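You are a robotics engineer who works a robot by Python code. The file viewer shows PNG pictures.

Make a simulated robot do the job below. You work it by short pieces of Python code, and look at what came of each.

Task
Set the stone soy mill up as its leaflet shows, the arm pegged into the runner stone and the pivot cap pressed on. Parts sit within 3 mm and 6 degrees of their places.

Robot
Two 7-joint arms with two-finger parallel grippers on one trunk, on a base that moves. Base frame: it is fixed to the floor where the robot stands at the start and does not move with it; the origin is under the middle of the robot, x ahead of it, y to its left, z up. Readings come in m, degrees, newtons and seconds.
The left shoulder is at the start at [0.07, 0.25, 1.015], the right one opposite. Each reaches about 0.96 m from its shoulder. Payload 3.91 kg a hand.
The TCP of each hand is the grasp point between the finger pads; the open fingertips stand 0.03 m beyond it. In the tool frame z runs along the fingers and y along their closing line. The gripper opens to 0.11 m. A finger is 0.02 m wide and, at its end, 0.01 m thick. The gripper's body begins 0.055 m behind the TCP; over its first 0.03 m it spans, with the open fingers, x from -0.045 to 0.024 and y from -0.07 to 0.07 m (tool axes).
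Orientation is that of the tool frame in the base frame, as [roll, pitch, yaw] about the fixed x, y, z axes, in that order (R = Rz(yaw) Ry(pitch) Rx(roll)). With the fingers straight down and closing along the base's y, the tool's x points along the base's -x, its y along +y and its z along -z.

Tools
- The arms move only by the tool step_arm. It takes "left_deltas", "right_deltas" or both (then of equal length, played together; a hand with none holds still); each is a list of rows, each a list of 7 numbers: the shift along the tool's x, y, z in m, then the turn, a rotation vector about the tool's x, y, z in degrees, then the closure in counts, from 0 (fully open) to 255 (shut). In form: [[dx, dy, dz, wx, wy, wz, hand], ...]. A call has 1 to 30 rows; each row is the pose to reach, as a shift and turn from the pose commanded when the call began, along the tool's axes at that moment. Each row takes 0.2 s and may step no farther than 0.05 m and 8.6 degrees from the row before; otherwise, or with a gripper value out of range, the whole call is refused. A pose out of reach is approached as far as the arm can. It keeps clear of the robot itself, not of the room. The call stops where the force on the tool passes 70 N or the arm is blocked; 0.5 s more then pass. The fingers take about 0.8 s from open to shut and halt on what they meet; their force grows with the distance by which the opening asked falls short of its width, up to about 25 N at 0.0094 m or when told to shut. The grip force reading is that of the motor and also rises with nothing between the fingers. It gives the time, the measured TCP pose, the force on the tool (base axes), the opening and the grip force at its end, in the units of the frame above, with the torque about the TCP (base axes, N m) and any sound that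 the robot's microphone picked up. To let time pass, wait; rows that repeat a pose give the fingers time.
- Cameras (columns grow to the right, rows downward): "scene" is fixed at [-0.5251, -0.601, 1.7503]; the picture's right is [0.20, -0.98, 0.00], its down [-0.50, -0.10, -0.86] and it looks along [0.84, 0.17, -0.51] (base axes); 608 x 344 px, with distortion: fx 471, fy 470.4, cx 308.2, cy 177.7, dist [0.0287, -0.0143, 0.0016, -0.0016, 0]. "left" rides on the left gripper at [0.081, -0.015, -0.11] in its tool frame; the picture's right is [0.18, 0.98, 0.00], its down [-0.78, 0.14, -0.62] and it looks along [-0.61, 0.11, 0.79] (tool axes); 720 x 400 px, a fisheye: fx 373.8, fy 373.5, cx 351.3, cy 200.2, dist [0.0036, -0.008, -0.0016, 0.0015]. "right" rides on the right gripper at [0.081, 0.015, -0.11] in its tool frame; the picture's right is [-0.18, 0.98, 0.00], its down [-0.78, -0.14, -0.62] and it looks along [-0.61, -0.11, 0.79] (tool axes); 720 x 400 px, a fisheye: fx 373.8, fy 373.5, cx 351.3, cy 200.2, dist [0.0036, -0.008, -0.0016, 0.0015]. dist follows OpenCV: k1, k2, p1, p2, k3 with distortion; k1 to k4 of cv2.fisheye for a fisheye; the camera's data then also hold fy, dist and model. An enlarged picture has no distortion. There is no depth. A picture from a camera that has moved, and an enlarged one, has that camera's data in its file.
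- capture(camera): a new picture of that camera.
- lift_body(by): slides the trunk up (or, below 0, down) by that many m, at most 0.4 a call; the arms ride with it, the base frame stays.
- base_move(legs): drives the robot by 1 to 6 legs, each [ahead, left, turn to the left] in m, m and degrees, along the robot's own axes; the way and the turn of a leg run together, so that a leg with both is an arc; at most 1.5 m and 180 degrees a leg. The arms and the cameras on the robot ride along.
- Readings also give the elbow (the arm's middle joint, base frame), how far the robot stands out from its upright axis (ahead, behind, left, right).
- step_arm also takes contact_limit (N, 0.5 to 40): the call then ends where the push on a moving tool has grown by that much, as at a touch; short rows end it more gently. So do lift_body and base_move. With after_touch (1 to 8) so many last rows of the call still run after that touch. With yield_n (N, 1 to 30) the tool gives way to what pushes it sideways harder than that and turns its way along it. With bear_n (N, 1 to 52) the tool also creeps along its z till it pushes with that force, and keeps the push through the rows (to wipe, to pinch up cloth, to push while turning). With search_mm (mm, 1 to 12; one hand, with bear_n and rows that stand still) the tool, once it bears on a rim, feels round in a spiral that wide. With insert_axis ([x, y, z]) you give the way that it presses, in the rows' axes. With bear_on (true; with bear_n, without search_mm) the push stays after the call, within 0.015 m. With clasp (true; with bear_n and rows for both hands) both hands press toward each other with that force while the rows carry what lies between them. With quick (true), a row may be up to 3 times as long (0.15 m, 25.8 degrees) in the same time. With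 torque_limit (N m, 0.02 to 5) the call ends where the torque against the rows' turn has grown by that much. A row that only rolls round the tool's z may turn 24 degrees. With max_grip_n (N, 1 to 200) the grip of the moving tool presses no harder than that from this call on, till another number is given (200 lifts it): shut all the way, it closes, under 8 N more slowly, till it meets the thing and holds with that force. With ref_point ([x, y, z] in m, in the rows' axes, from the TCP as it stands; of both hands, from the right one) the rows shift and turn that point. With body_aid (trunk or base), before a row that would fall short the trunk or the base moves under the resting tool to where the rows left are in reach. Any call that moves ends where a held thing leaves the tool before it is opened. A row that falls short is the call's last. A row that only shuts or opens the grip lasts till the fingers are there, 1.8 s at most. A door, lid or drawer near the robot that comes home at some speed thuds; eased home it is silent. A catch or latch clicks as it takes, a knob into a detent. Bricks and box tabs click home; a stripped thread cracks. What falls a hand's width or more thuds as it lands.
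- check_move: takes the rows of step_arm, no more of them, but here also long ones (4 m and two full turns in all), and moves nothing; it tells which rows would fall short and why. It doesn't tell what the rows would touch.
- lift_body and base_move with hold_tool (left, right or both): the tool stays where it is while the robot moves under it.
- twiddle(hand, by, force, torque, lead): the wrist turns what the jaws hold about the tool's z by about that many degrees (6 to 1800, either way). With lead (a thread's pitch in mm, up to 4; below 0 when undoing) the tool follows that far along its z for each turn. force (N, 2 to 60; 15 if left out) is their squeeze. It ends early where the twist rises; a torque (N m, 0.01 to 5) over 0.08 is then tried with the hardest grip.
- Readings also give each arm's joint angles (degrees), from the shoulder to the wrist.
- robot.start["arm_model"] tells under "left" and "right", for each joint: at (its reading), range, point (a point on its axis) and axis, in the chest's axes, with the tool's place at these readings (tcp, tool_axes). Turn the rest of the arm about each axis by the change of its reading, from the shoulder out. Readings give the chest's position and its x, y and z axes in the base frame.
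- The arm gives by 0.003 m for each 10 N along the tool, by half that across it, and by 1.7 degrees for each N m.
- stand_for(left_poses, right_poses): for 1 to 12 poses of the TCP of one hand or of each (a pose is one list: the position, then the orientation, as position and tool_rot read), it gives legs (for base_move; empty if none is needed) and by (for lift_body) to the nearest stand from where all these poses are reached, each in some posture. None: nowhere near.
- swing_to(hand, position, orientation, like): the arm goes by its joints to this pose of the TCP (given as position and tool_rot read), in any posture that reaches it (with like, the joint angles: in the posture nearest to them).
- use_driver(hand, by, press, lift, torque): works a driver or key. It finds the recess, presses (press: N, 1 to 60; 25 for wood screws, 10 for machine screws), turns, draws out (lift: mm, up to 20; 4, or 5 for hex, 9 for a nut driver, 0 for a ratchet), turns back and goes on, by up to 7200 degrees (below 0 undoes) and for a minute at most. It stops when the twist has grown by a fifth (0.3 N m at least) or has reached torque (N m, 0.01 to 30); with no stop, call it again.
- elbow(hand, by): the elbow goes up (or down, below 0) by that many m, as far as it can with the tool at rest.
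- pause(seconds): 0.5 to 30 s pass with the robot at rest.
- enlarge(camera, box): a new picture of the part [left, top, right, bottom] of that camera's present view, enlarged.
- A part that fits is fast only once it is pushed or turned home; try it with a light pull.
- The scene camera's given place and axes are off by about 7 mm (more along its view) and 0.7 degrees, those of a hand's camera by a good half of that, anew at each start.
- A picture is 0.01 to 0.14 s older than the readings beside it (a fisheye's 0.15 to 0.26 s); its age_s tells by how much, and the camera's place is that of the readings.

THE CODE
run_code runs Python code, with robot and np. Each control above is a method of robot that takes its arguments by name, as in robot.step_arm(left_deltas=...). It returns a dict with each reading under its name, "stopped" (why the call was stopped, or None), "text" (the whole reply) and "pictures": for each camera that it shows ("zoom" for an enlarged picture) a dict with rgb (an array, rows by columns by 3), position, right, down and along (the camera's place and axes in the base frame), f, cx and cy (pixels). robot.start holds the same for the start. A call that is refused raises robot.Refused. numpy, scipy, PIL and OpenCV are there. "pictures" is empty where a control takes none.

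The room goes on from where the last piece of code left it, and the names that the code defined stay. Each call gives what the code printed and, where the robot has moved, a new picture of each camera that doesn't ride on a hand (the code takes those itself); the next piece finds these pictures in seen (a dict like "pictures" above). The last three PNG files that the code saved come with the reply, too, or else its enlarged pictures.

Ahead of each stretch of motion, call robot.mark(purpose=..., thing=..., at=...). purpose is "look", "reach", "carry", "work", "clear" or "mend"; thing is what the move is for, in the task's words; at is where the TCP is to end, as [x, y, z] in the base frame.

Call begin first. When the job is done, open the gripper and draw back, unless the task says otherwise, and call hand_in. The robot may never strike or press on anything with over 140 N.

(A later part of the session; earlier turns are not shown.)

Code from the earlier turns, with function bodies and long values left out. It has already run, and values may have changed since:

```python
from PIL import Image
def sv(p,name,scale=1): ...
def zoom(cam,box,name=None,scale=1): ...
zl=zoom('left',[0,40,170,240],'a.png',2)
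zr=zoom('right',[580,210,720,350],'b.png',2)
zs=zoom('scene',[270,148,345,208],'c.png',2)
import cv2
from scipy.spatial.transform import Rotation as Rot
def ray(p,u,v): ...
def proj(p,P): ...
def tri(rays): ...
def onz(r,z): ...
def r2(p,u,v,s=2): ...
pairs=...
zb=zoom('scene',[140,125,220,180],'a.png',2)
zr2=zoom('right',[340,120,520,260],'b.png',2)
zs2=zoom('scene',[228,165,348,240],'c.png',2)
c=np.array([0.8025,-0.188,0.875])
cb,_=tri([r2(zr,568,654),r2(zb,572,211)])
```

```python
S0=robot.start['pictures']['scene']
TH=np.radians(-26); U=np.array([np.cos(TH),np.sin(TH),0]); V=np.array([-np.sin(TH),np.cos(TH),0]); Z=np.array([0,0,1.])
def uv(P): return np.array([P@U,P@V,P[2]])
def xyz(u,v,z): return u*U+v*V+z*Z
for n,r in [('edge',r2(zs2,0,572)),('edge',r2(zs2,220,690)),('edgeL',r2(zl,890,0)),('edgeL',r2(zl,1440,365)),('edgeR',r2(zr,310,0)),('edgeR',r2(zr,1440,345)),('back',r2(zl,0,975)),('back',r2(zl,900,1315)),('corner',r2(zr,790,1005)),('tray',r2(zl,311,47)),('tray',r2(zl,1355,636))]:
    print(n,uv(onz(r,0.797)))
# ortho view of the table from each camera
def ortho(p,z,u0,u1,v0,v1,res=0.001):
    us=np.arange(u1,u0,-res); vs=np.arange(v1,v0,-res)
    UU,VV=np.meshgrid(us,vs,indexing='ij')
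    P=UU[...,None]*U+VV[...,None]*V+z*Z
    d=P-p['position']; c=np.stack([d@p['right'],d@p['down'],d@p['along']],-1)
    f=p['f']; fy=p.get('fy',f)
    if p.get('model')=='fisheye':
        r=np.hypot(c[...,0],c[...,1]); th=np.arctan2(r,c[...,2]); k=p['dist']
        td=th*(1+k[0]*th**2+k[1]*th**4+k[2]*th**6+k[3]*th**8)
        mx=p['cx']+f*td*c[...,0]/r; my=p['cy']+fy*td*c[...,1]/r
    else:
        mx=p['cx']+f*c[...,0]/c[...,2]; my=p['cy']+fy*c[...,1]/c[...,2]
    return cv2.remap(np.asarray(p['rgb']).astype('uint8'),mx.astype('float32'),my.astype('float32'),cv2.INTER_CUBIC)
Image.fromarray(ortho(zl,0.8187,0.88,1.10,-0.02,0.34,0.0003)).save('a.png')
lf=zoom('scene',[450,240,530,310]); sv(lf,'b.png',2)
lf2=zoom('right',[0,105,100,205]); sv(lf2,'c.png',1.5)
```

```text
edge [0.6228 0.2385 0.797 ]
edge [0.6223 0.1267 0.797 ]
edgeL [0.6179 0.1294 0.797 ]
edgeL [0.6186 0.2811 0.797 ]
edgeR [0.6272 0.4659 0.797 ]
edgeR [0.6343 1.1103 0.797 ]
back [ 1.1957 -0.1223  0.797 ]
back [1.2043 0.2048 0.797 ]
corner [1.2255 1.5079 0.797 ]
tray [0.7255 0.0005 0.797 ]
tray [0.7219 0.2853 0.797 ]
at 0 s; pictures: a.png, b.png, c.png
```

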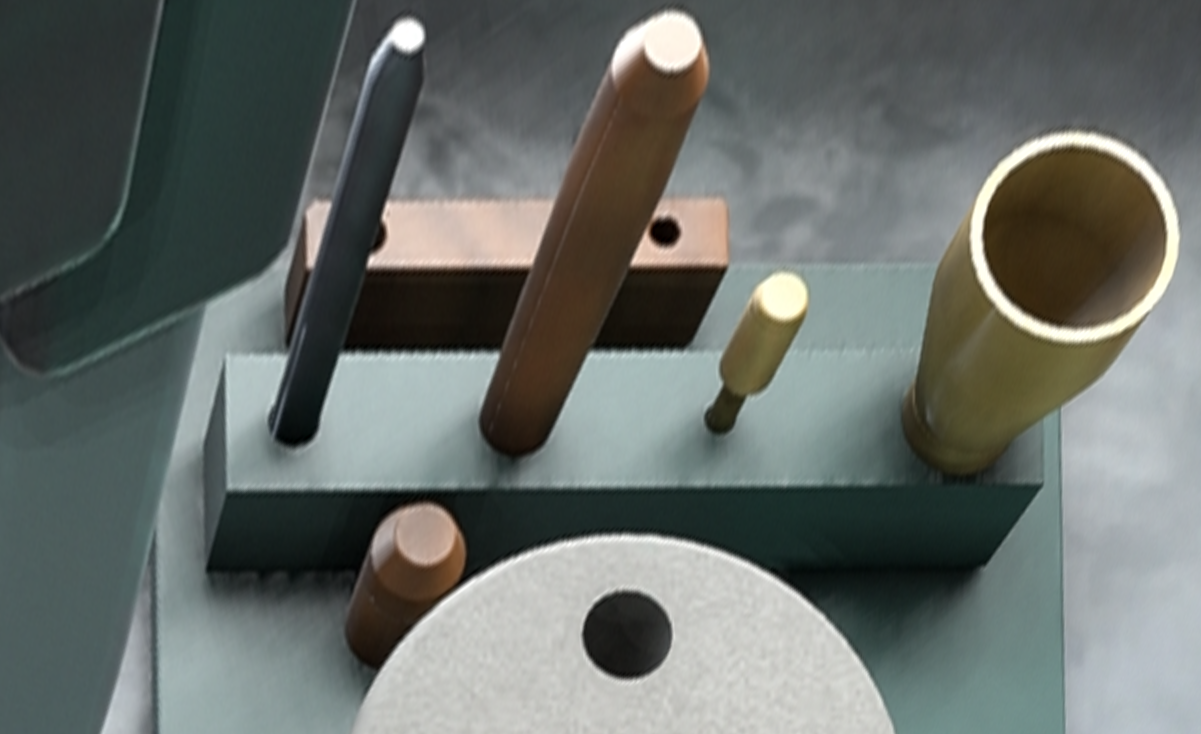

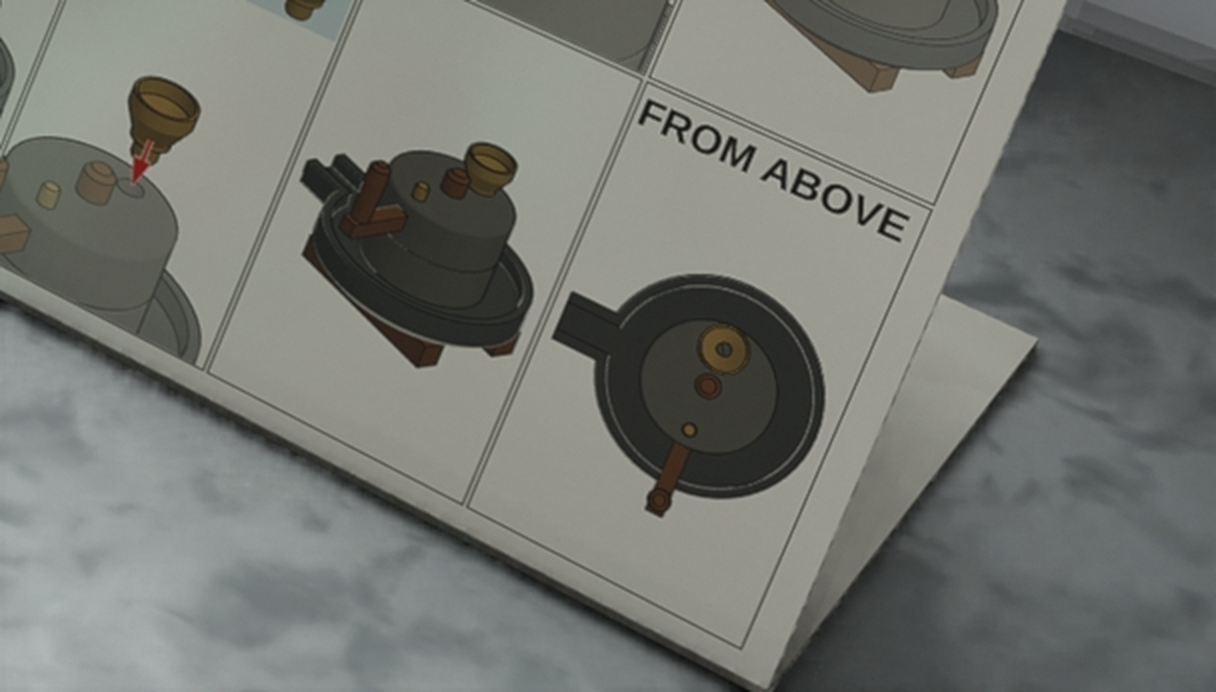

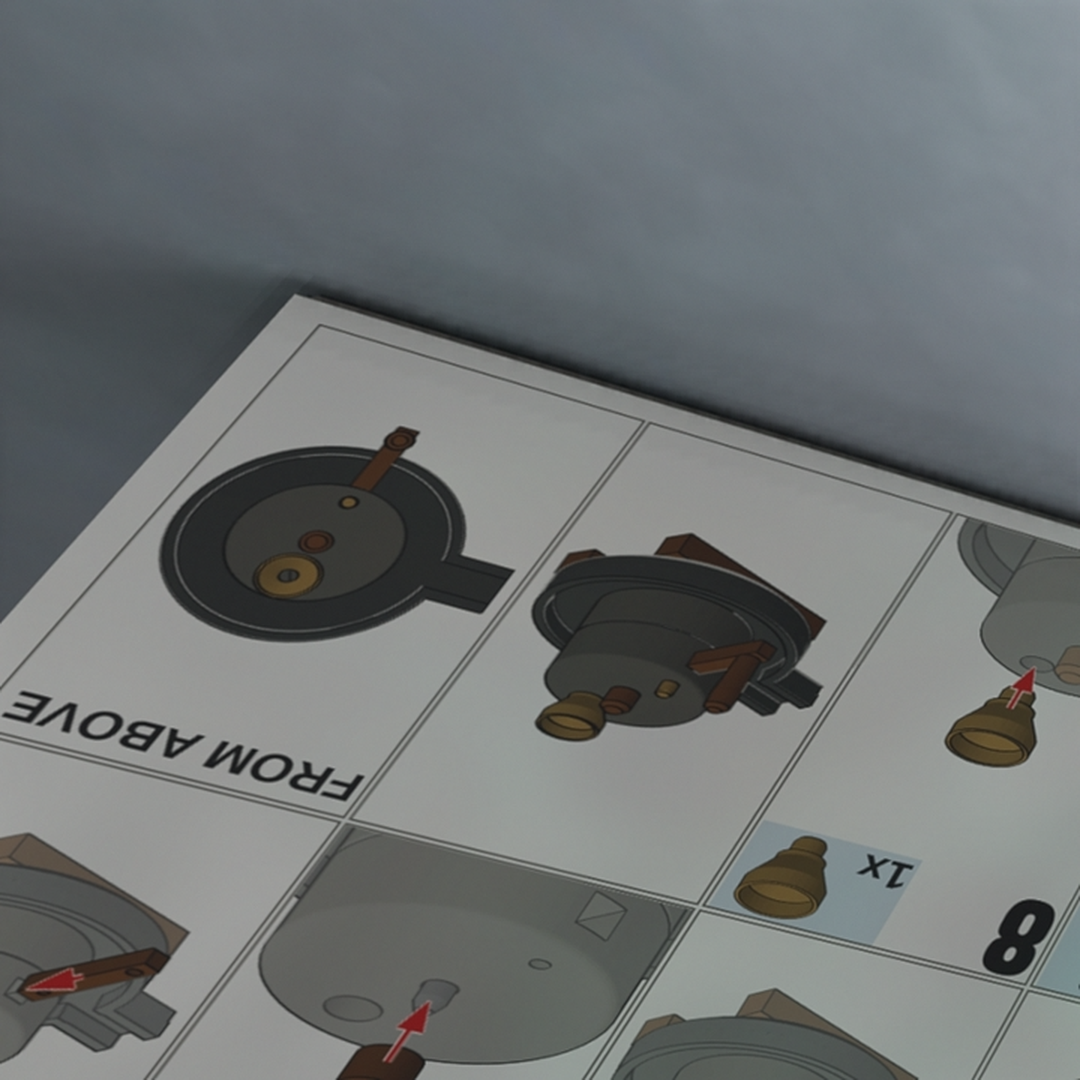

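```python
tgt=xyz(0.26,0.43,0); th=np.radians(-26)
Vm=np.array([[np.sin(th)/th,-(1-np.cos(th))/th],[(1-np.cos(th))/th,np.sin(th)/th]])
leg=np.linalg.solve(Vm,tgt[:2]-np.array([-0.002,-0.0005])); print(tgt,leg)
robot.mark(purpose='reach',thing='pivot pin',at=[float(x) for x in xyz(0.746,0.116,1.164)])
r=robot.base_move(legs=[[float(leg[0]),float(leg[1]),-26.1]]); print(r['text'])
last=r
```

```text
[0.4222 0.2725 0.    ] [0.3549 0.3645]
time: 3.4
left_position: [1.0909, 0.1664, 1.1826]
left_tool_rot: [179.8, -0.2, 152.5]
left_force: [1.1, -1.0, 0.1]
left_wrist_torque: [0.0, -0.01, -0.03]
left_finger_gap: 0.1097
left_gripper_force: 0.0
left_joint angles: [122.9, 29.1, -89.8, 67.5, 111.8, -115.3, 43.5]
left_elbow: [0.9613, 0.476, 1.2087]
right_position: [0.7214, -0.2334, 1.1639]
right_tool_rot: [-179.9, -0.2, 152.5]
right_force: [-0.3, 0.0, -0.1]
right_wrist_torque: [0.02, 0.05, -0.02]
right_finger_gap: 0.1099
right_gripper_force: 0.1
right_joint angles: [133.0, 53.0, -94.5, 97.5, -58.7, 115.3, -129.3]
right_elbow: [0.4059, -0.3452, 1.1878]
trunk travel left (down, up): [-0.45, 0.49]
robot x, y, heading: [0.4329, 0.272, -27.4]
stands out: [0.688, 0.29, 0.499, 0.633]
chest position: [0.4372, 0.2657, 1.0143]
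chest axes: [[0.8879, -0.46, -0.0041], [0.46, 0.8879, 0.0003], [0.0035, -0.0022, 1.0]]
at 3 s; pictures: scene
```

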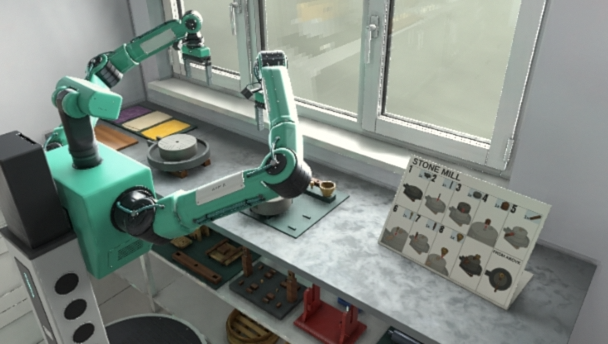

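```python
r=robot.lift_body(by=0.15,hold_tool='both'); print(r['text']); last=r
L1=robot.capture(camera='left')['pictures']['left']; R1=robot.capture(camera='right')['pictures']['right']
sv(L1,'a.png',1.5); sv(R1,'b.png',1.5)
print(uv(np.array(r['right_position'])),uv(np.array(r['left_position'])))
```

```text
time: 6.2
left_position: [1.0907, 0.1678, 1.1806]
left_tool_rot: [179.7, -0.1, 152.5]
left_force: [0.1, 0.0, 0.0]
left_wrist_torque: [0.03, 0.02, -0.04]
left_finger_gap: 0.1097
left_gripper_force: 0.1
left_joint angles: [112.6, 37.0, -93.1, 85.1, 107.2, -101.9, 49.5]
left_elbow: [0.9832, 0.5161, 1.2903]
right_position: [0.7204, -0.2327, 1.1637]
right_tool_rot: [-179.9, -0.1, 152.5]
right_force: [-0.7, 0.6, -0.9]
right_wrist_torque: [-0.04, 0.04, 0.03]
right_finger_gap: 0.1099
right_gripper_force: 0.0
right_joint angles: [122.8, 61.0, -99.7, 113.3, -67.9, 101.2, -126.9]
right_elbow: [0.3829, -0.3703, 1.2755]
trunk travel left (down, up): [-0.6, 0.34]
robot x, y, heading: [0.4328, 0.2719, -27.4]
stands out: [0.685, 0.29, 0.549, 0.668]
chest position: [0.4373, 0.2651, 1.1645]
chest axes: [[0.8879, -0.46, -0.0037], [0.4601, 0.8879, 0.0005], [0.0031, -0.0021, 1.0]]
[0.7495 0.1067 1.1637] [0.9068 0.6289 1.1806]
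at 6 s; pictures: scene, a.png, b.png
```

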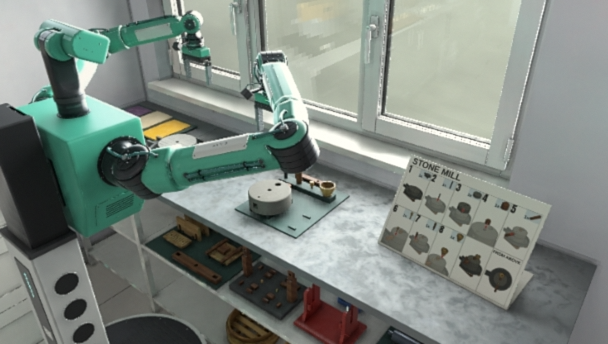

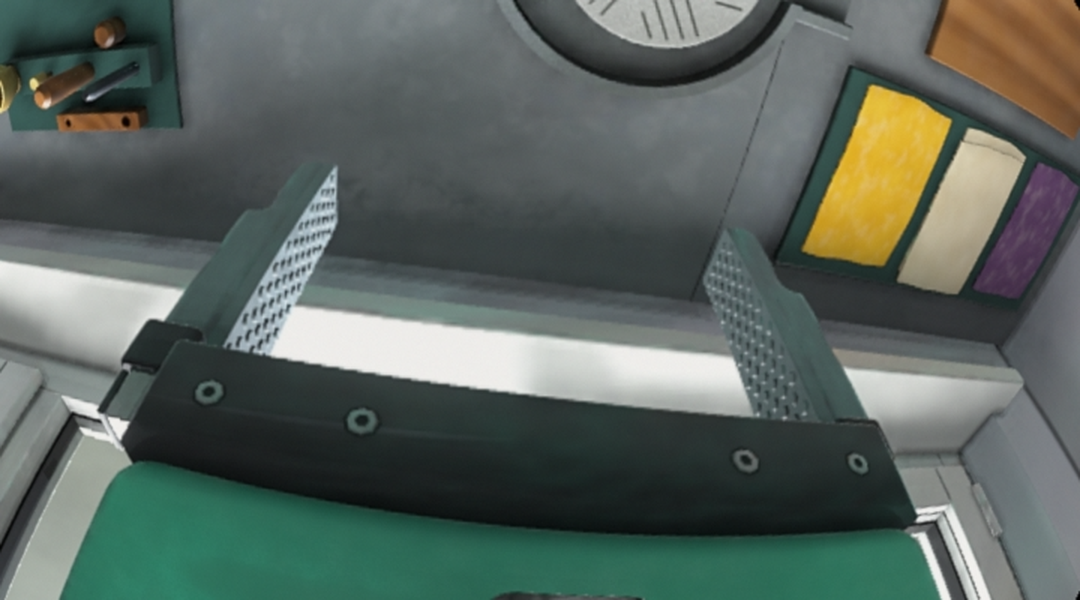

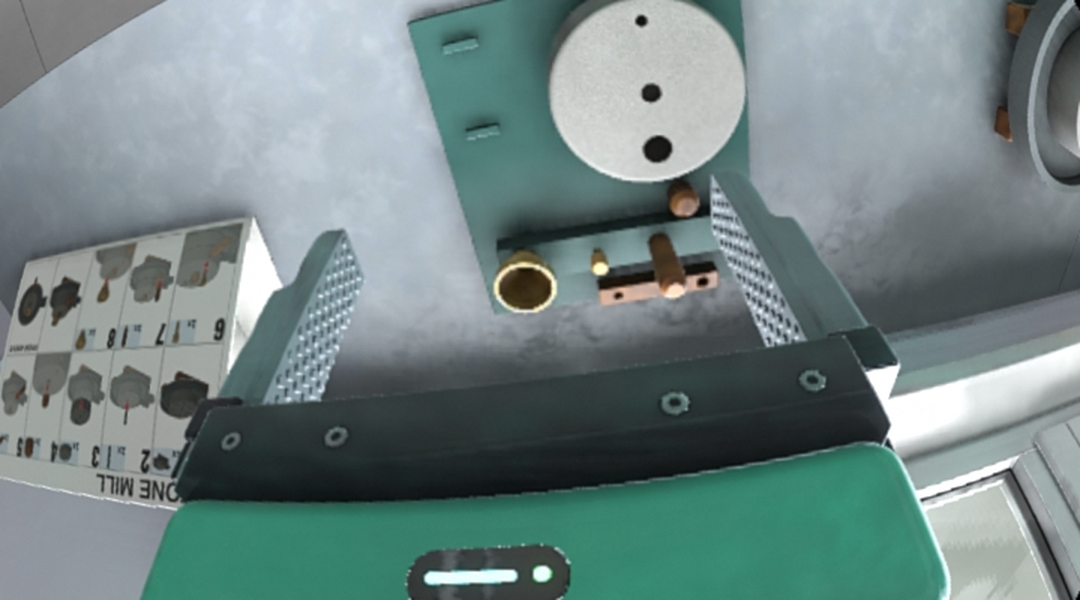

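```python
zl1=zoom('left',[0,0,130,110],'a.png',1.5)
zr1=zoom('right',[310,95,490,225],'b.png',2)
zr1b=zoom('right',[260,0,510,130],'c.png',2)
print(zl1['rgb'].shape,zr1['rgb'].shape,zr1b['rgb'].shape)
```

```text
(720, 720, 3) (720, 720, 3) (720, 720, 3)
at 6 s; pictures: a.png, b.png, c.png
```

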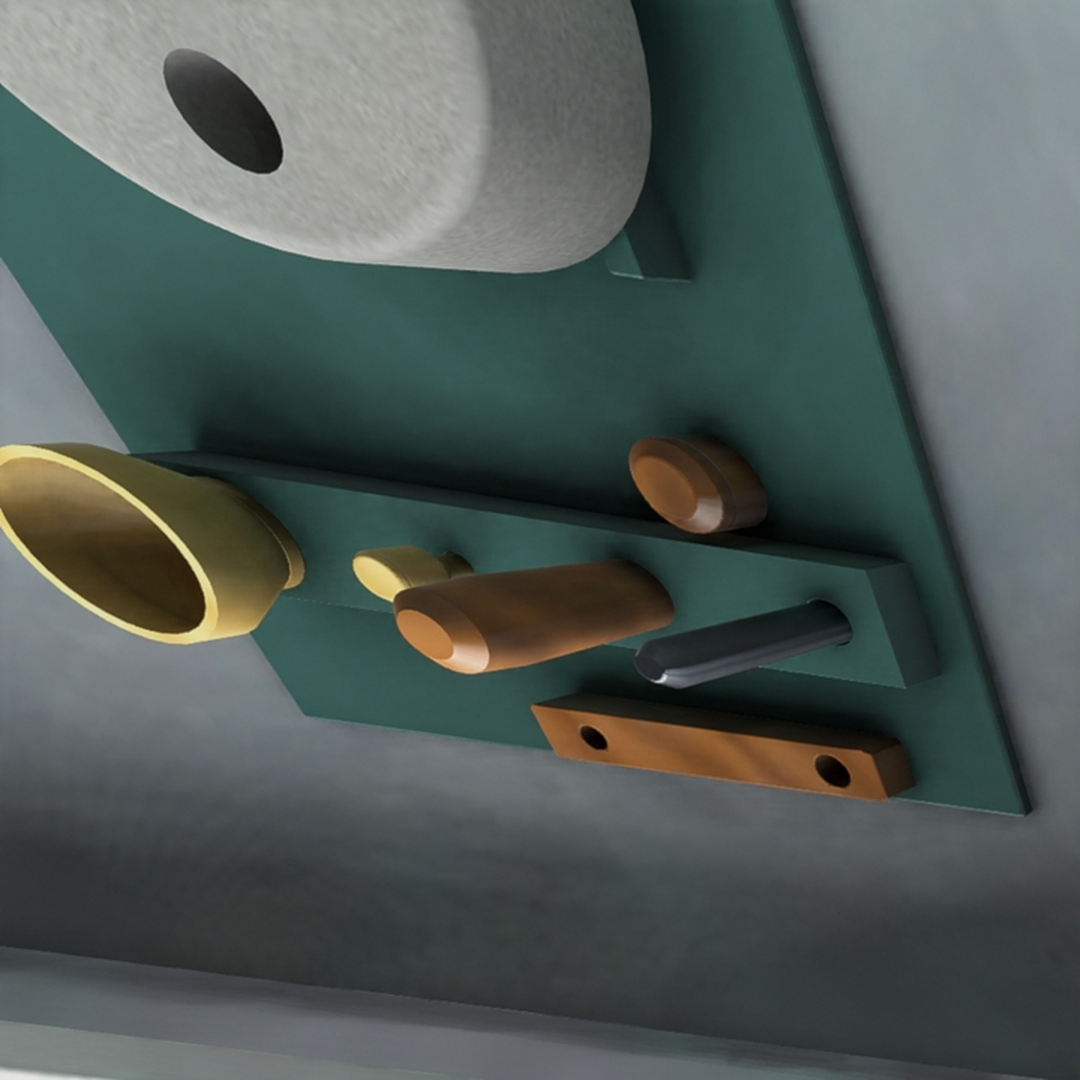

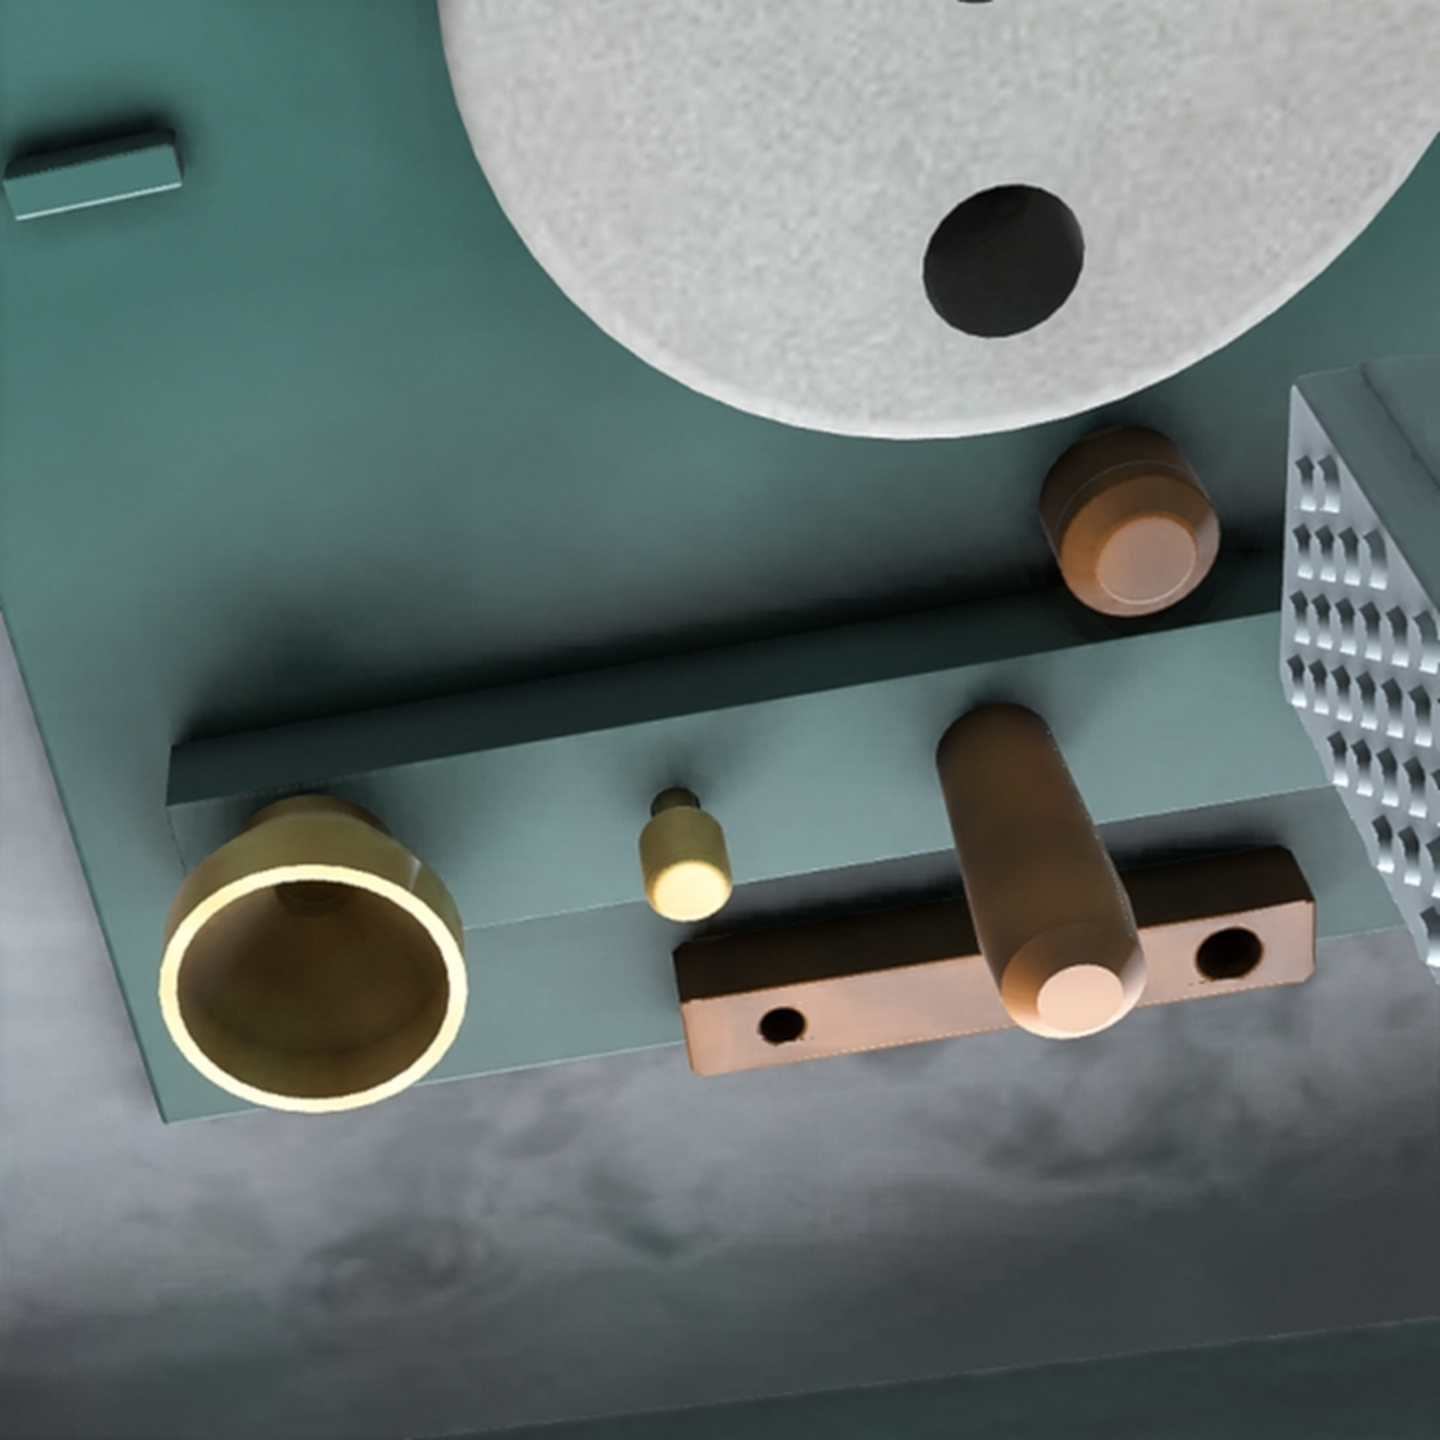

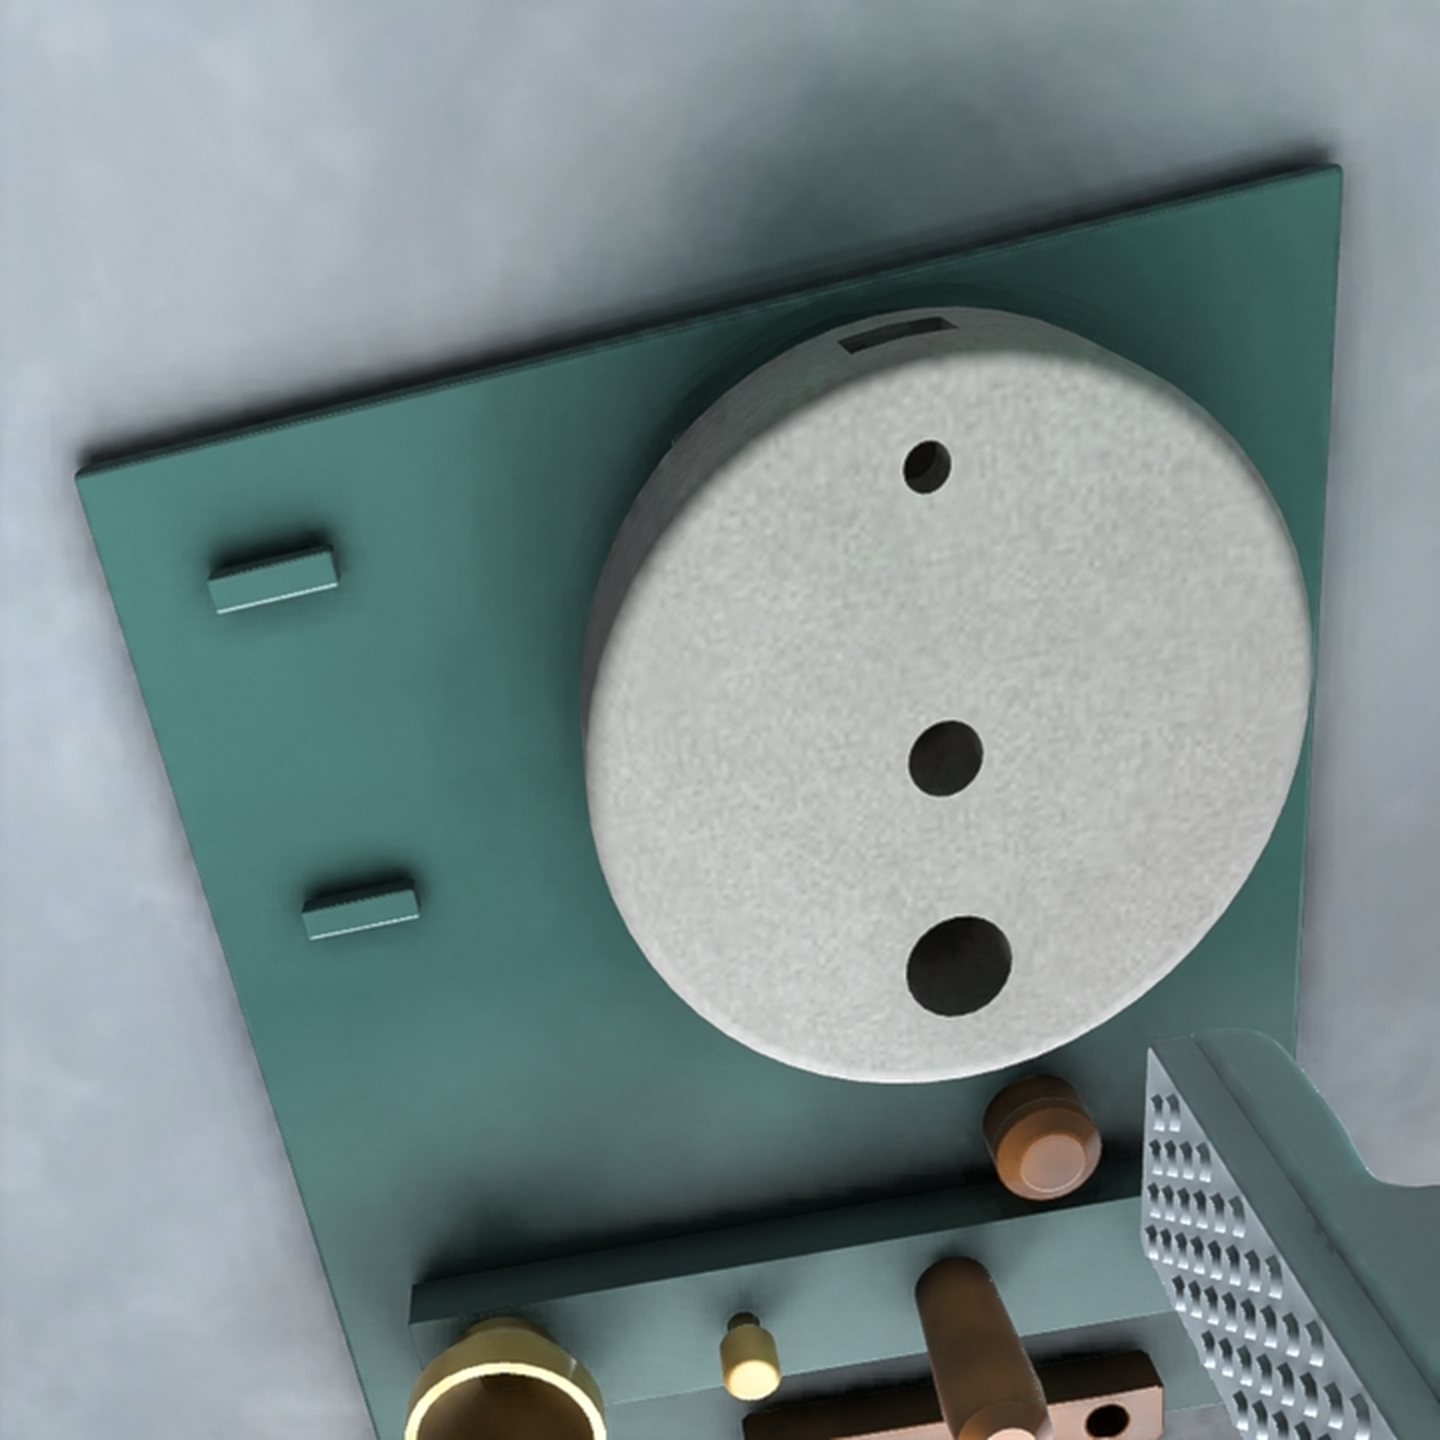

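```python
from scipy.optimize import least_squares
OBS=[]  # (cam, view id, pic, name, u, v, sigma px)
def add(cam,view,p,s,d,sig=0.7):
    for k,(u,v) in d.items(): OBS.append((cam,view,p,k,(u+.5)/s-.5,(v+.5)/s-.5,sig))
add('left','L0',zl,2,{'sc':(823,740),'feed':(808,850),'ph':(842,591),'pin':(936,1218),'hand':(728,1133),'peg':(645,974),'ah1':(744,1049),'rc1':(387,757),'rc2':(1130,1079),'tc1':(311,47),'tc2':(1355,636),'cap':(979,986),'fun':(360,887)})
add('scene','S',zs,2,{'sc':(170,483),'feed':(270,420),'ph':(46,562),'pin':(352,139),'hand':(506,200),'peg':(657,389),'ah1':(728,381),'rc1':(862,587),'rc2':(276,353)})
add('scene','S',zs2,2,{'tc1':(682,668),'tc2':(116,402)},1.0)
add('scene','S',zb,2,{'bed':(572,211),'f1':(632,675),'f2':(704,638),'f3':(920,527),'sp':(190,193)},1.0)
add('right','R0',zr,2,{'bed':(568,654),'f1':(352,320),'f2':(298,362),'f3':(148,492),'sp':(854,619)},1.0)
add('right','R0',zr2,2,{'sc':(1033,1058),'ph':(1173,848),'tc1':(268,305)})
add('left','L1',zl1,1.5,{'feed':(223,111),'cap':(665,485),'hand':(425,635),'pin':(650,668),'ah1':(594,738),'ah2':(833,771),'rc2':(865,570),'tc3':(307,714)},1.0)
add('right','R1',zr1,2,{'feed':(1003,261),'cap':(1146,559),'hand':(1080,998),'peg':(690,890),'ah1':(782,1025),'ah2':(1229,953),'rc1':(167,806),'fun':(314,988),'tc3':(165,1121)})
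add('right','R1',zr1b,2,{'sc':(946,758),'ph':(927,467),'feed':(959,966),'tc1':(76,478),'tc2':(1342,172)})
CAL={c:np.zeros(6) for c in('left','right','scene')}; VW={}; LM={}
def corr(p,cam,view=None,cal=None,vw=None):
    A=np.array([p['right'],p['down'],p['along']]).T
    u_,s_,vt=np.linalg.svd(A); A=u_@vt
    c=(CAL[cam] if cal is None else cal).copy()
    if vw is not None: c=c+vw
    elif view in VW: c=c+VW[view]
    A2=A@Rot.from_rotvec(c[3:]).as_matrix()
    q=dict(p); q['position']=np.array(p['position'])+A@c[:3]; q['right'],q['down'],q['along']=A2.T
    return q
EXTRA=[]
def ba(verbose=True):
    names=sorted({o[3] for o in OBS}); views=sorted({o[1] for o in OBS if o[0]!='scene'}); cams=['left','right','scene']
    names=[n for n in names if len({o[1] for o in OBS if o[3]==n})>1]
    ob=[o for o in OBS if o[3] in names]
    for n in names:
        if n not in LM: LM[n]=tri([ray(corr(o[2],o[0]),o[4],o[5]) for o in ob if o[3]==n])[0]
    x0=np.concatenate([CAL[c] for c in cams]+[VW.get(v,np.zeros(6)) for v in views]+[LM[n] for n in names])
    def un(x):
        cal={c:x[6*i:6*i+6] for i,c in enumerate(cams)}; k=18
        vw={v:x[k+6*i:k+6*i+6] for i,v in enumerate(views)}; k+=6*len(views)
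        lm={n:x[k+3*i:k+3*i+3] for i,n in enumerate(names)}
        return cal,vw,lm
    def res(x):
        cal,vw,lm=un(x); out=[]; cache={}
        for cam,view,p,n,u,v,s in ob:
            key=id(p)
            if key not in cache: cache[key]=corr(p,cam,cal=cal[cam],vw=vw.get(view,np.zeros(6)))
            out.append((proj(cache[key],lm[n])-[u,v])/s)
        for c in cams:
            k=1 if c=='scene' else 0.55
            out.append(cal[c]/(k*np.array([.005,.005,.008,.008,.008,.008])))
        for v in views: out.append(vw[v]/np.array([.0004]*3+[.0015]*3))
        for e in EXTRA: out.append(np.atleast_1d(e(lm,cal)))
        return np.concatenate(out)
    s=least_squares(res,x0,x_scale=0.001,loss='soft_l1',f_scale=2)
    cal,vw,lm=un(s.x); CAL.update(cal); VW.update(vw); LM.update(lm)
    cov=np.linalg.inv(s.jac.T@s.jac); sd=np.sqrt(np.diag(cov)); sc_,sv_,sl_=un(sd)
    r=s.fun[:2*len(ob)].reshape(-1,2)
    if verbose:
        print('rms',np.sqrt((r**2).mean()),[(o[1],o[3],np.round(e,1).tolist()) for o,e in zip(ob,r) if np.abs(e).max()>2.5])
        for c in cams: print(c,np.round(cal[c][:3]*1000,1),np.round(np.degrees(cal[c][3:]),2),'sd',np.round(sc_[c][:3]*1000,1),np.round(np.degrees(sc_[c][3:]),2))
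        for n in names: print(n,uv(lm[n]),np.round(sl_[n]*1000,1))
EXTRA.append(lambda lm,cal:np.array([lm['sc'][2]-lm['feed'][2],lm['sc'][2]-lm['ph'][2],lm['tc1'][2]-lm['tc2'][2],lm['tc1'][2]-lm['tc3'][2],lm['rc1'][2]-lm['rc2'][2],lm['ah1'][2]-lm['ah2'][2],lm['f1'][2]-lm['f3'][2]])/0.0003)
ba()
```

```text
rms 0.40679691520107086 []
left [-1.1  0.8  5.1] [-0.08 -0.15  0.06] sd [2.4 2.  3.1] [0.13 0.13 0.14]
right [ 1.4  0.6 -3.6] [ 0.12 -0.04 -0.46] sd [1.7 1.9 2.7] [0.13 0.13 0.15]
scene [ 2.1  3.  -3.4] [ 0.22 -0.33  0.27] sd [3.5 3.7 4.9] [0.13 0.14 0.13]
ah1 [1.0224 0.1452 0.8251] [2.  1.8 3.2]
ah2 [1.0215 0.2337 0.8252] [2.1 1.9 3.1]
bed [0.8199 0.7058 0.9049] [6.4 4.7 4.6]
cap [0.9269 0.2184 0.8304] [2.  1.8 3.1]
f1 [0.7443 0.6061 0.8023] [5.5 4.1 4.9]
f2 [0.7713 0.6032 0.8038] [5.8 4.2 5. ]
f3 [0.8635 0.6059 0.8023] [6.  3.9 4.9]
feed [0.8444 0.1881 0.8809] [1.9 1.7 3. ]
fun [0.9634 0.0609 0.8685] [1.9 1.7 3.2]
hand [0.964  0.1902 0.9045] [1.9 1.7 3. ]
peg [0.9651 0.1306 0.8547] [1.9 1.7 3.1]
ph [0.7437 0.1874 0.881 ] [1.8 1.7 3. ]
pin [0.9639 0.2552 0.9056] [2.  1.8 3. ]
rc1 [0.946  0.0358 0.827 ] [1.8 1.6 3.1]
rc2 [0.9441 0.2744 0.827 ] [2.  1.9 3.1]
sc [0.7986 0.1879 0.881 ] [1.9 1.7 3. ]
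sp [0.7947 0.8851 0.8682] [6.7 5.6 4.8]
tc1 [0.7224 0.0088 0.8036] [1.7 1.5 3.1]
tc2 [0.7203 0.2881 0.8036] [2.  1.9 3.1]
tc3 [1.0394 0.0121 0.8036] [2.  1.8 3.2]
at 6 s; pictures: none, as the robot has not moved
```

```python
fa=zoom('right',[205,140,265,200]); fb=zoom('right',[450,100,510,160]); fc=zoom('left',[190,95,250,155]); fd=zoom('left',[450,140,510,200])
def mosaic(ps,name,n=2):
    rows=[np.concatenate([np.asarray(p['rgb'] if isinstance(p,dict) else p).astype('uint8') for p in ps[i:i+n]],1) for i in range(0,len(ps),n)]
    Image.fromarray(np.concatenate(rows,0)).save(name)
mosaic([fa,fb,fc,fd],'a.png')
def pose(r,h): return np.array(r[h+'_position'],float),Rot.from_euler('xyz',r[h+'_tool_rot'],degrees=True).as_matrix()
for h,pa,pb in(('right',fa,fb),('left',fc,fd)):
    P,Rm=pose(last,h)
    for p,sy in((pa,-1),(pb,1)):
        print(h,[np.round(proj(corr(p,h),P+Rm@np.array([x,sy*0.055,0.03])),1) for x in(.01,-.01)],[np.round(proj(p,P+Rm@np.array([x,sy*0.055,0.03])),1) for x in(.01,-.01)])
```

```text
right [array([311.6, 220.4]), array([427.8, 485.1])] [array([308.9, 223.7]), array([429.8, 493.1])]
right [array([303.3, 241.9]), array([291. , 547.4])] [array([344.5, 222.9]), array([330.6, 535.9])]
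left [array([437.3, 209.7]), array([448.8, 530.3])] [array([442.7, 252.1]), array([452.5, 559.8])]
left [array([369.6, 181.7]), array([242.9, 457.3])] [array([313.3, 213.9]), array([193.7, 479.2])]
at 6 s; pictures: a.png
```

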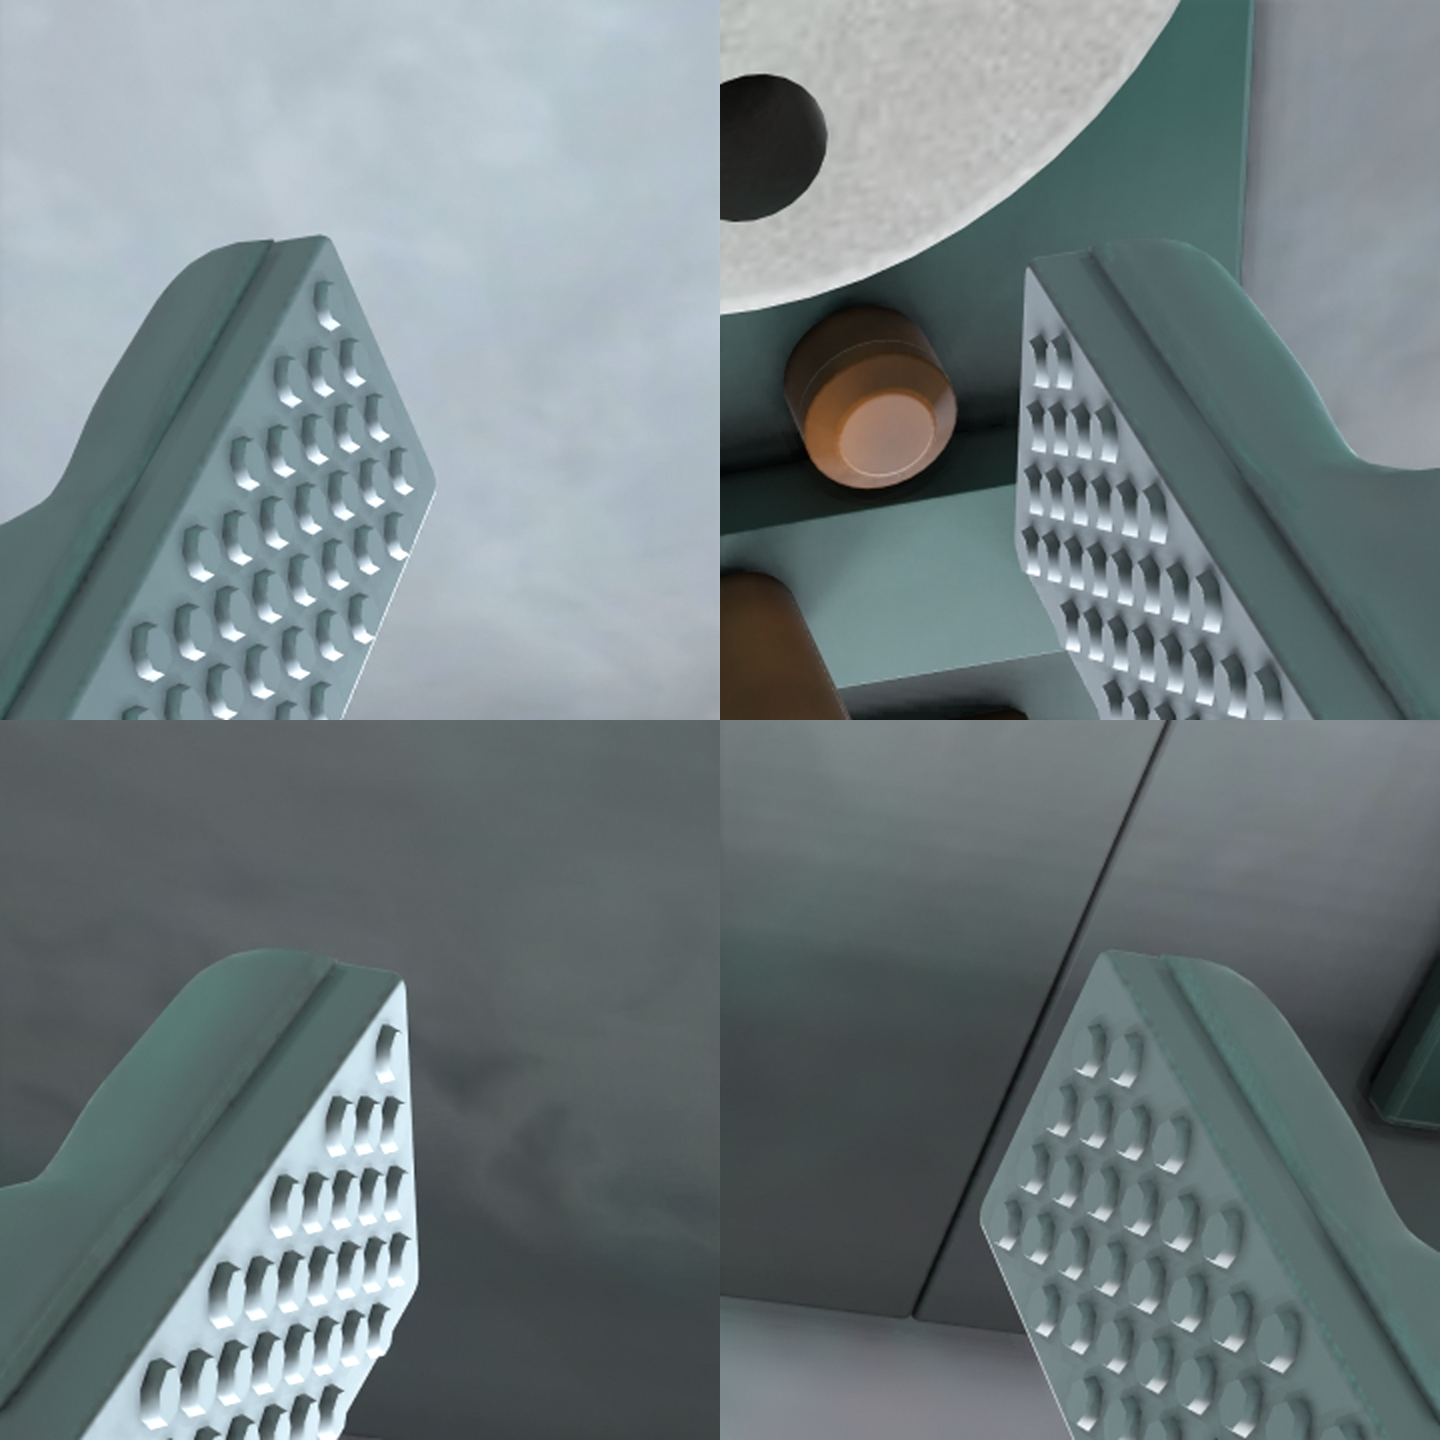

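```python
FING=[]
for h,p,sy,c1,c2 in(('right',fa,-1,(326,232),(438,485)),('right',fb,1,(306,263),(295,552)),('left',fc,-1,(405,252),(419,563)),('left',fd,1,(387,226),(259,498))):
    P,Rm=pose(last,h); FING.append((h,p,P,Rm,sy,c1,c2,last[h+'_finger_gap']))
CAL['G']=np.zeros(6)
def fingres(lm,cal):
    g=cal['G']; out=[]
    for h,p,P,Rm,sy,c1,c2,gap in FING:
        q=corr(p,h,cal=cal[h],vw=np.zeros(6))
        for sx,c in((1,c1),(-1,c2)):
            out.append((proj(q,P+Rm@np.array([sx*(0.01+g[0]),sy*(0.055+g[1]),0.03+g[2]]))-c)/4)
    return np.concatenate(out)
def ba(verbose=True,show=None):
    names=sorted({o[3] for o in OBS}); views=sorted({o[1] for o in OBS if o[0]!='scene'}); cams=['left','right','scene','G']
    names=[n for n in names if len({o[1] for o in OBS if o[3]==n})>1]
    ob=[o for o in OBS if o[3] in names]
    for n in names:
        if n not in LM: LM[n]=tri([ray(corr(o[2],o[0]),o[4],o[5]) for o in ob if o[3]==n])[0]
    x0=np.concatenate([CAL[c] for c in cams]+[VW.get(v,np.zeros(6)) for v in views]+[LM[n] for n in names])
    def un(x):
        cal={c:x[6*i:6*i+6] for i,c in enumerate(cams)}; k=24
        vw={v:x[k+6*i:k+6*i+6] for i,v in enumerate(views)}; k+=6*len(views)
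        lm={n:x[k+3*i:k+3*i+3] for i,n in enumerate(names)}
        return cal,vw,lm
    def res(x):
        cal,vw,lm=un(x); out=[]; cache={}
        for cam,view,p,n,u,v,s in ob:
            key=id(p)
            if key not in cache: cache[key]=corr(p,cam,cal=cal[cam],vw=vw.get(view,np.zeros(6)))
            out.append((proj(cache[key],lm[n])-[u,v])/s)
        for c in cams[:3]:
            k=1 if c=='scene' else 0.55
            out.append(cal[c]/(k*np.array([.005,.005,.008,.008,.008,.008])))
        out.append(cal['G']/np.array([.001,.0007,.001,.001,.001,.001]))
        for v in views: out.append(vw[v]/np.array([.0004]*3+[.0015]*3))
        for e in EXTRA: out.append(np.atleast_1d(e(lm,cal)))
        return np.concatenate(out)
    s=least_squares(res,x0,x_scale=0.001,loss='soft_l1',f_scale=2)
    cal,vw,lm=un(s.x); CAL.update(cal); VW.update(vw); LM.update(lm)
    cov=np.linalg.inv(s.jac.T@s.jac); sd=np.sqrt(np.diag(cov)); sc_,sv_,sl_=un(sd)
    r=s.fun[:2*len(ob)].reshape(-1,2)
    if verbose:
        print('rms',np.sqrt((r**2).mean()),[(o[1],o[3],np.round(e,1).tolist()) for o,e in zip(ob,r) if np.abs(e).max()>2.5])
        for c in cams: print(c,np.round(cal[c][:3]*1000,1),np.round(np.degrees(cal[c][3:]),2),'sd',np.round(sc_[c][:3]*1000,1),np.round(np.degrees(sc_[c][3:]),2))
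        for n in names:
            if show is None or n in show: print(n,uv(lm[n]),np.round(sl_[n]*1000,1))
EXTRA.append(fingres)
ba(); print(np.round(fingres(LM,CAL),1)); print({k:(np.round(v[:3]*1000,2),np.round(np.degrees(v[3:]),2)) for k,v in VW.items()})
```

```text
rms 0.4676162023083684 []
left [ 0.1 -1.6  9. ] [ 0.03 -0.41 -0.08] sd [0.3 0.7 1.6] [0.12 0.09 0.07]
right [ 1.3  0.4 -4. ] [ 0.19 -0.13 -0.57] sd [0.4 0.7 1.7] [0.12 0.11 0.08]
scene [ 1.5  2.2 -5.3] [ 0.14 -0.29  0.19] sd [3.2 3.4 3.6] [0.12 0.12 0.1 ]
G [-0.4 -0.1 -0.2] [-0. -0.  0.] sd [0.1 0.5 1. ] [0.06 0.06 0.06]
ah1 [1.0218 0.1442 0.824 ] [1.3 1.  2. ]
ah2 [1.0207 0.2329 0.824 ] [1.4 0.9 2. ]
bed [0.8188 0.7051 0.9027] [5.6 4.  3.8]
cap [0.9263 0.2176 0.8291] [1.2 0.8 1.9]
f1 [0.7429 0.6048 0.8006] [4.6 3.3 4. ]
f2 [0.77   0.6019 0.802 ] [5.1 3.4 4.2]
f3 [0.8622 0.6045 0.8006] [5.3 3.1 4. ]
feed [0.844  0.1875 0.8794] [1.1 0.7 1.9]
fun [0.963  0.06   0.8674] [1.3 1.1 2.1]
hand [0.9637 0.1896 0.9031] [1.2 0.8 1.9]
peg [0.9646 0.1297 0.8535] [1.2 0.9 2. ]
ph [0.7432 0.1868 0.8795] [1.  0.6 1.9]
pin [0.9634 0.2546 0.9039] [1.2 0.8 1.9]
rc1 [0.9457 0.0347 0.8258] [1.2 1.  2. ]
rc2 [0.9434 0.2735 0.8256] [1.2 0.8 2. ]
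sc [0.7981 0.1873 0.8795] [1.  0.7 1.9]
sp [0.7936 0.8844 0.8656] [5.7 4.7 3.9]
tc1 [0.7218 0.0077 0.8027] [1.  0.8 2. ]
tc2 [0.7193 0.2872 0.8026] [1.1 0.7 2. ]
tc3 [1.0387 0.0109 0.8027] [1.4 1.3 2. ]
[-0.2  0.4 -0.6  0.4  0.4 -0.6  0.1  0.1  0.4 -0.6  0.4 -0.2 -0.7  0.7
 -0.1 -0.1]
{'L0': (array([ 0.09,  0.12, -0.28]), array([-0.  , -0.02,  0.  ])), 'L1': (array([-0.14,  0.07,  0.01]), array([-0.01, -0.01, -0.06])), 'R0': (array([ 0.11, -0.14,  0.17]), array([ 0.05,  0.02, -0.03])), 'R1': (array([0.02, 0.01, 0.12]), array([-0.01, -0.02,  0.02]))}
at 6 s; pictures: none, as the robot has not moved
```

```python
from scipy.spatial.transform import Slerp
from scipy.ndimage import gaussian_filter1d
def cnt(gap): return float(np.clip(255*(1-gap/0.11),0,255))
RD=np.array([-U,V,-Z]).T   # fingers down, camera on the robot's side
def rz(a): return Rot.from_rotvec(np.radians(a)*Z).as_matrix()
def rot(axis,a): return Rot.from_rotvec(np.radians(a)*np.array(axis,float)).as_matrix()
def Rclasp(h,al=50):
    s=1 if h=='right' else -1; a=np.radians(al)
    z=s*V*np.sin(a)-Z*np.cos(a); x=s*V*np.cos(a)+Z*np.sin(a)
    return np.array([x,np.cross(z,x),z]).T
GR={'left':0.,'right':0.}
def plan(h,wps,vmax=0.04,wmax=7.0,blend=0.02,n=None,start=None):
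    # wps: list of (pos,R,grip counts); returns poses per row
    P0,R0_=pose(last,h) if start is None else start
    pts=[(P0,R0_,GR[h])]+[(np.array(p,float),R,g) for p,R,g in wps]
    L=[max(np.linalg.norm(b[0]-a[0])/vmax,np.degrees(Rot.from_matrix(a[1].T@b[1]).magnitude())/wmax,1e-3) for a,b in zip(pts,pts[1:])]
    S=np.r_[0,np.cumsum(L)]; T=S[-1]; N=2001; s=np.linspace(0,T,N)
    Pp=np.array([np.interp(s,S,[p[0][i] for p in pts]) for i in range(3)]).T
    if len(wps)>1 and blend>0:
        sg=blend/vmax/T*(N-1); k=min(int(4*sg)+1,N-1)
        ext=np.concatenate([2*Pp[0]-Pp[k:0:-1],Pp,2*Pp[-1]-Pp[-2:-k-2:-1]])
        Pp=gaussian_filter1d(ext,sg,axis=0,mode='nearest')[k:k+N]
    sl=Slerp(S,Rot.from_matrix([p[1] for p in pts]))
    if n is None: n=max(2,int(np.ceil(T+2)))
    ramp=min(2.0,n/2); t=np.arange(1,n+1)
    def f(t): return np.where(t<ramp,t**2/(2*ramp),np.where(t>n-ramp,n-ramp-(n-t)**2/(2*ramp),t-ramp/2))/(n-ramp)
    ss=np.clip(f(t)*T,0,T)
    return [(np.array([np.interp(x,s,Pp[:,i]) for i in range(3)]),sl(x).as_matrix(),float(np.interp(x,S,[p[2] for p in pts]))) for x in ss]
def rows(h,poses,start=None):
    P0,R0_=pose(last,h) if start is None else start
    return [[float(x) for x in np.r_[R0_.T@(p-P0),np.degrees(Rot.from_matrix(R0_.T@R).as_rotvec()),round(g)]] for p,R,g in poses]
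def brief(r,hs=('left','right')):
    print('t',r['time'],'stopped:',r['stopped'])
    for h in hs:
        P,Rm=pose(r,h)
        print(h,'uvz',uv(P),'rot',r[h+'_tool_rot'],'F(uvz)',np.round(uv(np.array(r[h+'_force'])),1),'T',np.round(uv(np.array(r[h+'_wrist_torque'])),2),'gap',r[h+'_finger_gap'],'gf',r[h+'_gripper_force'],'q',r[h+'_joint angles'],'elb',np.round(uv(np.array(r[h+'_elbow'])),3))
    std=('time','left_position','left_tool_rot','left_force:','left_wrist','left_finger','left_gripper','left_joint','left_elbow','right_position','right_tool_rot','right_force:','right_wrist','right_finger','right_gripper','right_joint','right_elbow','trunk','robot x','stands','chest')
    for l in r['text'].split('\n'):
        if not l.startswith(std): print('  >',l)
def mk(w,**kw):
    pk={k:kw[k] for k in('vmax','wmax','blend') if k in kw}
    n=max(len(plan(h,x,**pk)) for h,x in w.items())
    n=max(n,kw.get('n',0))
    out={}
    for h,x in w.items():
        ps=plan(h,x,n=n,**pk); ps+= [ps[-1]]*kw.get('hold',0)
        out[h+'_deltas']=rows(h,ps)
    return out
def run(a,**kw):
    global last
    r=robot.step_arm(**a,**kw); last=r
    for h in('left','right'):
        if h+'_deltas' in a: GR[h]=a[h+'_deltas'][-1][6]
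    brief(r,[h for h in('left','right') if h+'_deltas' in a]); return r
def mark(purpose,thing,P): robot.mark(purpose=purpose,thing=thing,at=[round(float(x),4) for x in P])
pin=LM['pin'].copy()
w={'right':[(pin+[0,0,0.075],RD,cnt(0.04))],'left':[(xyz(0.81,0.92,1.08),Rclasp('left',60),0)]}
a=mk(w); print(len(a['right_deltas'])); print(robot.check_move(**a)['text'])
```

```text
18
every row is in reach
at 6 s; pictures: scene
```

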